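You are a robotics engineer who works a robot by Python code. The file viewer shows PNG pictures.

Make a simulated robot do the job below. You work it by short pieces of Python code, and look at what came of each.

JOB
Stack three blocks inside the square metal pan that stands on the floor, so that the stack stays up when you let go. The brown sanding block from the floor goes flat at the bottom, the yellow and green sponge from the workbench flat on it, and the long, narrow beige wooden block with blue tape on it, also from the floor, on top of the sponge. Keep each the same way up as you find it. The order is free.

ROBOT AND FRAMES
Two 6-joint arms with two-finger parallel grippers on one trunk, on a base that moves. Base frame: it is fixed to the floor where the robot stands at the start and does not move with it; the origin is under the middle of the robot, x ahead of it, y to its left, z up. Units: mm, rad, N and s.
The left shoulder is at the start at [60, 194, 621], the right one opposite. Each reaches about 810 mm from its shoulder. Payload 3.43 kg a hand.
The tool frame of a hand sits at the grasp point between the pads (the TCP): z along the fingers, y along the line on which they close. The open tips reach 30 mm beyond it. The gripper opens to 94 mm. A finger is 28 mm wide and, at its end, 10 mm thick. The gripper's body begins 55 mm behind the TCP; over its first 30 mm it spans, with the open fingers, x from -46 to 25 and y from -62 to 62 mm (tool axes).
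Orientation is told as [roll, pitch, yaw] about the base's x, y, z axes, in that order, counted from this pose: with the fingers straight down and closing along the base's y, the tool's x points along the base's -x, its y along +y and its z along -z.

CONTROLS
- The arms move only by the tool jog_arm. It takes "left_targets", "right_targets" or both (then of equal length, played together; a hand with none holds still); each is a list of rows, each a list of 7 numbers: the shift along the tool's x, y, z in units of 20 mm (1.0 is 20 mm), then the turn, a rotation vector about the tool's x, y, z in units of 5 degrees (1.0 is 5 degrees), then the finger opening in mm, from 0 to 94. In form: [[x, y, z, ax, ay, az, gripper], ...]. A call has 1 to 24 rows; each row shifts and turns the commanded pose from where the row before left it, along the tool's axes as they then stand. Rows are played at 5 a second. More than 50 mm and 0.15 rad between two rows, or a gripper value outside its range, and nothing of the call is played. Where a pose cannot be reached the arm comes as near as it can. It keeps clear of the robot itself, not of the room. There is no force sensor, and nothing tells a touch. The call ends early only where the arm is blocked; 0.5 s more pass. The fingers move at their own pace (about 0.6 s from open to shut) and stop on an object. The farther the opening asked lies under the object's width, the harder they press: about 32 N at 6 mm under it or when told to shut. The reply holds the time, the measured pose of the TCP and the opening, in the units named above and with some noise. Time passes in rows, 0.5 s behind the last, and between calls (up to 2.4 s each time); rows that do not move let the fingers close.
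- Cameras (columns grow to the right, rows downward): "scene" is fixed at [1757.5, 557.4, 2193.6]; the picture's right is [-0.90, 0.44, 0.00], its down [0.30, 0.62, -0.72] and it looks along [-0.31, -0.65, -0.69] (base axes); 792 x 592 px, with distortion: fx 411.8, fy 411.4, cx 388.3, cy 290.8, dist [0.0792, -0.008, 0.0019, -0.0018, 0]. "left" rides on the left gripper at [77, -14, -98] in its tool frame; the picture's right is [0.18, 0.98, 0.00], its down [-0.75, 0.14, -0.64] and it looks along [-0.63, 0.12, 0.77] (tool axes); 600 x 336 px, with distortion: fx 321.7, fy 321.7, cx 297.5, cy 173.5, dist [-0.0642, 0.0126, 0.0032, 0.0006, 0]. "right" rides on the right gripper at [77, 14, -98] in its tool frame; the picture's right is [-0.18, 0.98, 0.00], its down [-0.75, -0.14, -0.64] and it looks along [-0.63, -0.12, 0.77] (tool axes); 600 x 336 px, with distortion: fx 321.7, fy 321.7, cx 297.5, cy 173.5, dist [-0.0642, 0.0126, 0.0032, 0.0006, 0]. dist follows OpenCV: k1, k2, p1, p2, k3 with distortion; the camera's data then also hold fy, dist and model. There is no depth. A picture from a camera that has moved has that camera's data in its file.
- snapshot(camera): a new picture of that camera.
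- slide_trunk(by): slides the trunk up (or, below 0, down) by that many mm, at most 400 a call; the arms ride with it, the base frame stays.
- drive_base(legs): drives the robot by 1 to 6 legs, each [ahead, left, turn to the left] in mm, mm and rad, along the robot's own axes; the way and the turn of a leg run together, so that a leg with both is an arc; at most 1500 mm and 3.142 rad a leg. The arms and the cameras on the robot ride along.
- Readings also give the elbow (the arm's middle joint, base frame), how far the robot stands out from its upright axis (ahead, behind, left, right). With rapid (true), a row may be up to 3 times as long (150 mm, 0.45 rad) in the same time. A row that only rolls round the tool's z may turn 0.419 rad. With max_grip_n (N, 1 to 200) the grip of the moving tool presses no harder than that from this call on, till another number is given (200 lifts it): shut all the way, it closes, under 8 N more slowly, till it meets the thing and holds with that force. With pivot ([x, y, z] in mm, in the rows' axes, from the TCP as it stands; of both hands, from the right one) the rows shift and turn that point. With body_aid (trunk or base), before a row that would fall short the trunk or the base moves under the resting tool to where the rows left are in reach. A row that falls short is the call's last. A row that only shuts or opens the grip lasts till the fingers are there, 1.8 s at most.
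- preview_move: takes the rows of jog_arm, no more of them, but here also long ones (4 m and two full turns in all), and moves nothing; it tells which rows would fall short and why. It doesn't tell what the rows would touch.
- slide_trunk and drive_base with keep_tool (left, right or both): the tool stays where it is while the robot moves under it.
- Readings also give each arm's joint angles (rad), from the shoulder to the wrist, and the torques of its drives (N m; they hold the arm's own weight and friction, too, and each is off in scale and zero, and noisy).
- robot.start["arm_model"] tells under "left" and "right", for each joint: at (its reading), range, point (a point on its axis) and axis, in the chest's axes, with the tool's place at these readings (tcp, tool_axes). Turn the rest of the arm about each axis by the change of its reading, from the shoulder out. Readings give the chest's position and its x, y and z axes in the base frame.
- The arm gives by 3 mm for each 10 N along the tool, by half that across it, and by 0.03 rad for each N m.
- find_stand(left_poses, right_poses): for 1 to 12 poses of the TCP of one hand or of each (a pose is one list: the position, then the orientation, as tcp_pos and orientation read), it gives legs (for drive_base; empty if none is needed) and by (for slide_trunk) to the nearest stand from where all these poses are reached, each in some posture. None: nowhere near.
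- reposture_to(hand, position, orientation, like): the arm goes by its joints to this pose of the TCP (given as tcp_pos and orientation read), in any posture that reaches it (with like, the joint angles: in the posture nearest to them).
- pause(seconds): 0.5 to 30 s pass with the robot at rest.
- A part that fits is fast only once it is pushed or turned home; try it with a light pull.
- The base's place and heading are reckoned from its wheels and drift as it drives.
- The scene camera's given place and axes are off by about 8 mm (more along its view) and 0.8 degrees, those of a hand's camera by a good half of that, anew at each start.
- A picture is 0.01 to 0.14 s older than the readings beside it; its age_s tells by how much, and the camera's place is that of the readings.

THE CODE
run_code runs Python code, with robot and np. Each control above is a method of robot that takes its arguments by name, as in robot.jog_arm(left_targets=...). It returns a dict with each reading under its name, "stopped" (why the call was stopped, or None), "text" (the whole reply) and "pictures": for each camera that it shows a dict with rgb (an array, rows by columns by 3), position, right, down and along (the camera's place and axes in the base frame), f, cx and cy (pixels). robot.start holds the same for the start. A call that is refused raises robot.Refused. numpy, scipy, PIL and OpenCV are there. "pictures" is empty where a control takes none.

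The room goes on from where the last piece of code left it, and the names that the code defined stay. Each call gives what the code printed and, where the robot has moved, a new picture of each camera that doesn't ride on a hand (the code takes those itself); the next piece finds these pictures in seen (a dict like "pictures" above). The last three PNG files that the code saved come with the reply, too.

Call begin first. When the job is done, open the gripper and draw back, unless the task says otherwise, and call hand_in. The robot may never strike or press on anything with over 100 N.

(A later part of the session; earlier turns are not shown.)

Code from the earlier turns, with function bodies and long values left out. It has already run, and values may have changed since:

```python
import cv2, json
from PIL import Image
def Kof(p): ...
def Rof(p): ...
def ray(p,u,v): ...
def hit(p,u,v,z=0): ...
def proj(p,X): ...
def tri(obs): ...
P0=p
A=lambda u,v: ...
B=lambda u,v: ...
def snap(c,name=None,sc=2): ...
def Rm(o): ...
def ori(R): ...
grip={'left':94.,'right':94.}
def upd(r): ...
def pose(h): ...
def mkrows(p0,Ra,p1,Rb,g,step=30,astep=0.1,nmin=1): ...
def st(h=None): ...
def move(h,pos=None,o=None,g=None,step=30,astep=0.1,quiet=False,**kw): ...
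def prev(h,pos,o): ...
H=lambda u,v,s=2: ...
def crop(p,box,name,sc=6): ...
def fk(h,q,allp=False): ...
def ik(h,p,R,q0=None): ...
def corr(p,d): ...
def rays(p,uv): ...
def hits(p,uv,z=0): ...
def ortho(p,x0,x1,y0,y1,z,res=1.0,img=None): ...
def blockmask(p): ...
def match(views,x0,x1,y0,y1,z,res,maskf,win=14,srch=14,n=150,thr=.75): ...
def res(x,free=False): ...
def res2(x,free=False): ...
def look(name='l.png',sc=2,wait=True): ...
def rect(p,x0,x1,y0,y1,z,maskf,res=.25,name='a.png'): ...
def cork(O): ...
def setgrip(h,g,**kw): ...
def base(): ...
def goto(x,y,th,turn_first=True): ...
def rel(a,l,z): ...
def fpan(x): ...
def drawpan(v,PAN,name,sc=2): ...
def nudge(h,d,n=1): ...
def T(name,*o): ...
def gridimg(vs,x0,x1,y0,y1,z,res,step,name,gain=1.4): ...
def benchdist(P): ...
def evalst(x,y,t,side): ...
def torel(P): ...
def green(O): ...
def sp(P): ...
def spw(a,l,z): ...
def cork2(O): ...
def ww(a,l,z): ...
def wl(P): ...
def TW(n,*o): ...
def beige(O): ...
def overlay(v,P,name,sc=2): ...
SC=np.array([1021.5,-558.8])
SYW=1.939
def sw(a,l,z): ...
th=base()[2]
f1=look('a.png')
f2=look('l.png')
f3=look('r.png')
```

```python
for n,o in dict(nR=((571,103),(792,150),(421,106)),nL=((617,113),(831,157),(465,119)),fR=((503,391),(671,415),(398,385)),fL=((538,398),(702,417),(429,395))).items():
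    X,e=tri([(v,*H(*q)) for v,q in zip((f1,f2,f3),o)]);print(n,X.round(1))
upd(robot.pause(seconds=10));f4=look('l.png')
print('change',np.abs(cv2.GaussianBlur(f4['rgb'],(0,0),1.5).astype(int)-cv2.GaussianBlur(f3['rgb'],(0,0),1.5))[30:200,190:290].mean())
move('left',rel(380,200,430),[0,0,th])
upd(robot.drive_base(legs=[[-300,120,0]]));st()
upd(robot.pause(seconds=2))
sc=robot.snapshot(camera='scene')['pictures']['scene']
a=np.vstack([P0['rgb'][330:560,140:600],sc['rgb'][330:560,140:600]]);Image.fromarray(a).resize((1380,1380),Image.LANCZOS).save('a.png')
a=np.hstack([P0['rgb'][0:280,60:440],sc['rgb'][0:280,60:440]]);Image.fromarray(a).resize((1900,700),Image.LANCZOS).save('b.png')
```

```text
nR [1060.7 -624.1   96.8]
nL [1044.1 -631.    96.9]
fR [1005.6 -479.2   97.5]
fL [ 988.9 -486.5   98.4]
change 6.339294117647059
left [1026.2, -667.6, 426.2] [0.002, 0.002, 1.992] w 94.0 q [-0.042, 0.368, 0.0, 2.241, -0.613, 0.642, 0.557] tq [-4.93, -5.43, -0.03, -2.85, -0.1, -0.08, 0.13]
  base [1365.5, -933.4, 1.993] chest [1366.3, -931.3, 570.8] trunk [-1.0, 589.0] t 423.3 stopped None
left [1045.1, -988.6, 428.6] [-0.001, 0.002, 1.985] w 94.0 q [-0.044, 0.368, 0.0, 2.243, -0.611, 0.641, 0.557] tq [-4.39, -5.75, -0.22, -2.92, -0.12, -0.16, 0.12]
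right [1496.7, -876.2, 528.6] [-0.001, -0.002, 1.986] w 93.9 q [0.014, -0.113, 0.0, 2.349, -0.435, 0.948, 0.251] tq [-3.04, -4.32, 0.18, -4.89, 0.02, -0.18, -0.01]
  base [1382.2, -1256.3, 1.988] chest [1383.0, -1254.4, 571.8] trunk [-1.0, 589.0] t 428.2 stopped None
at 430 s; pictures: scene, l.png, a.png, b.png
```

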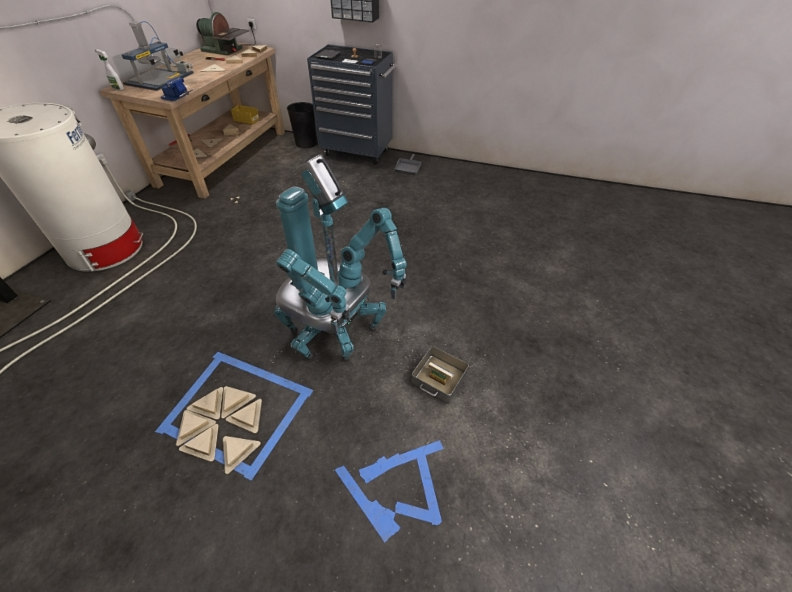

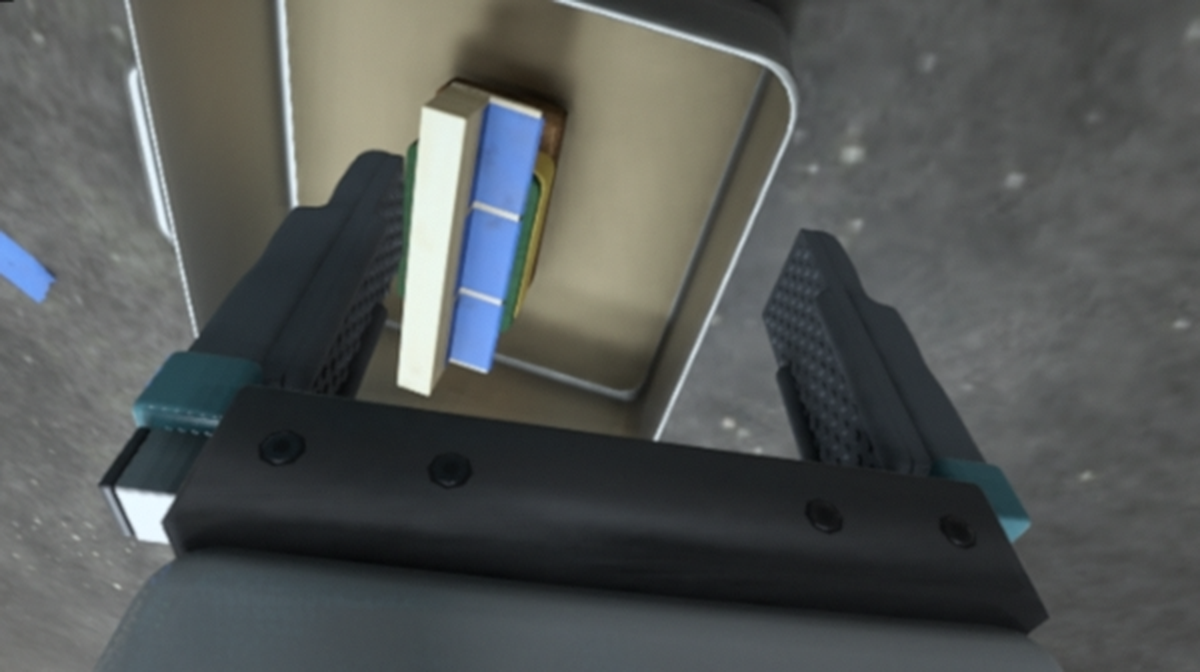

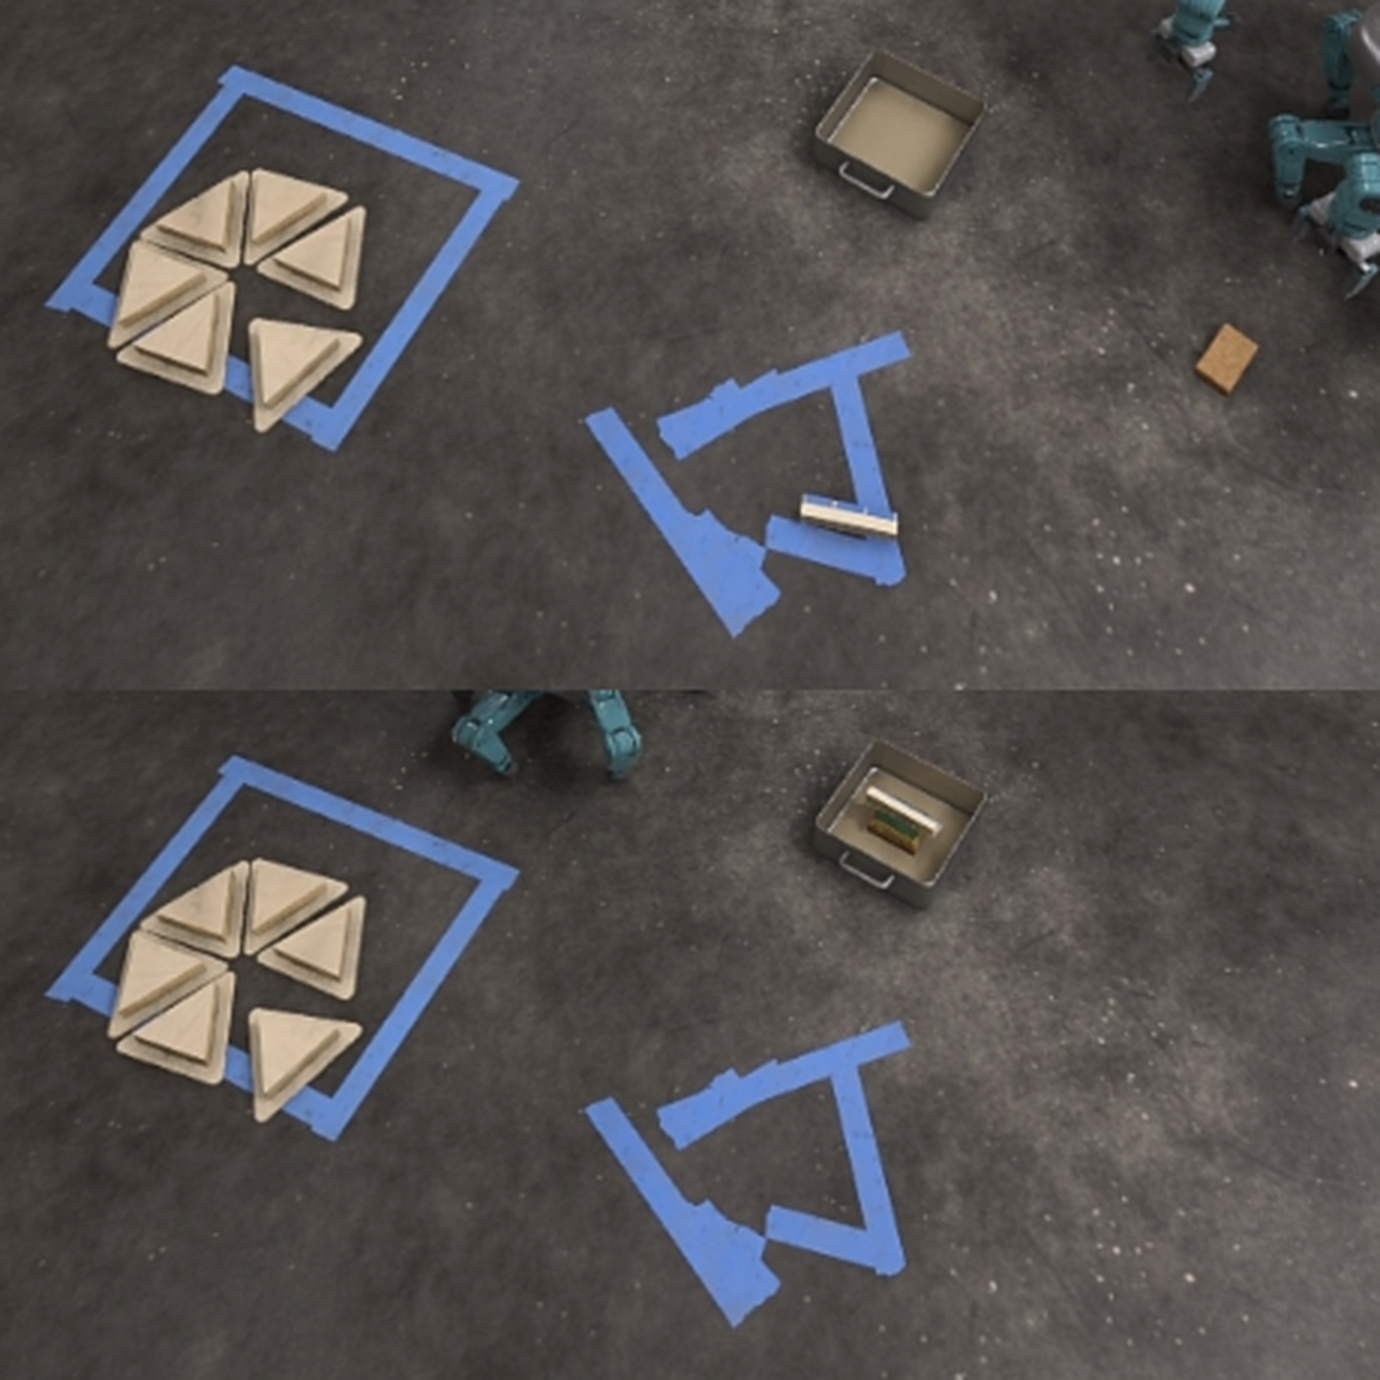

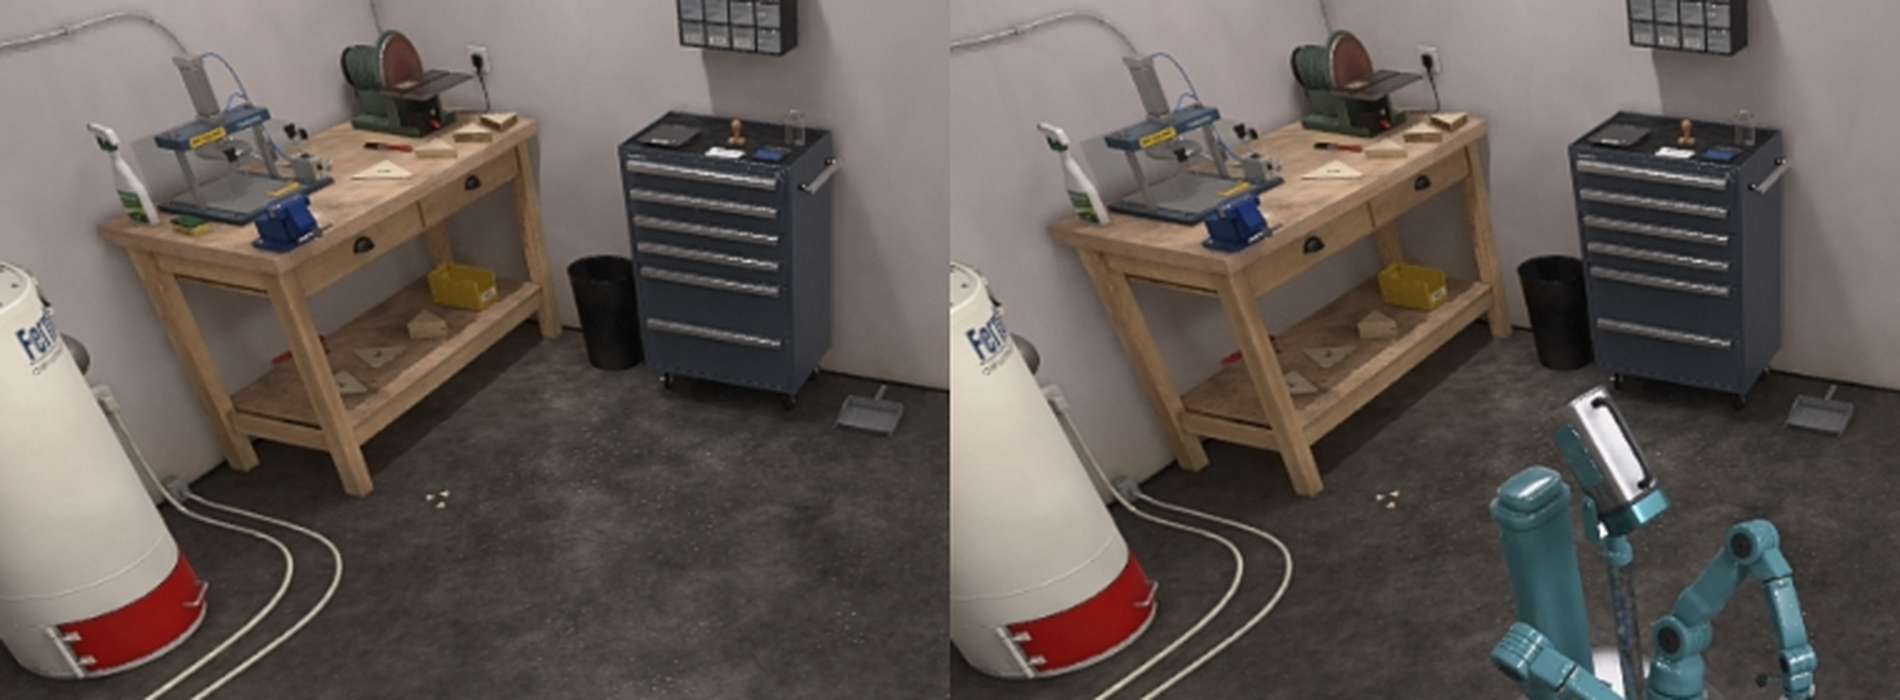

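Request:
hand_in()

```text
Handed in.
```

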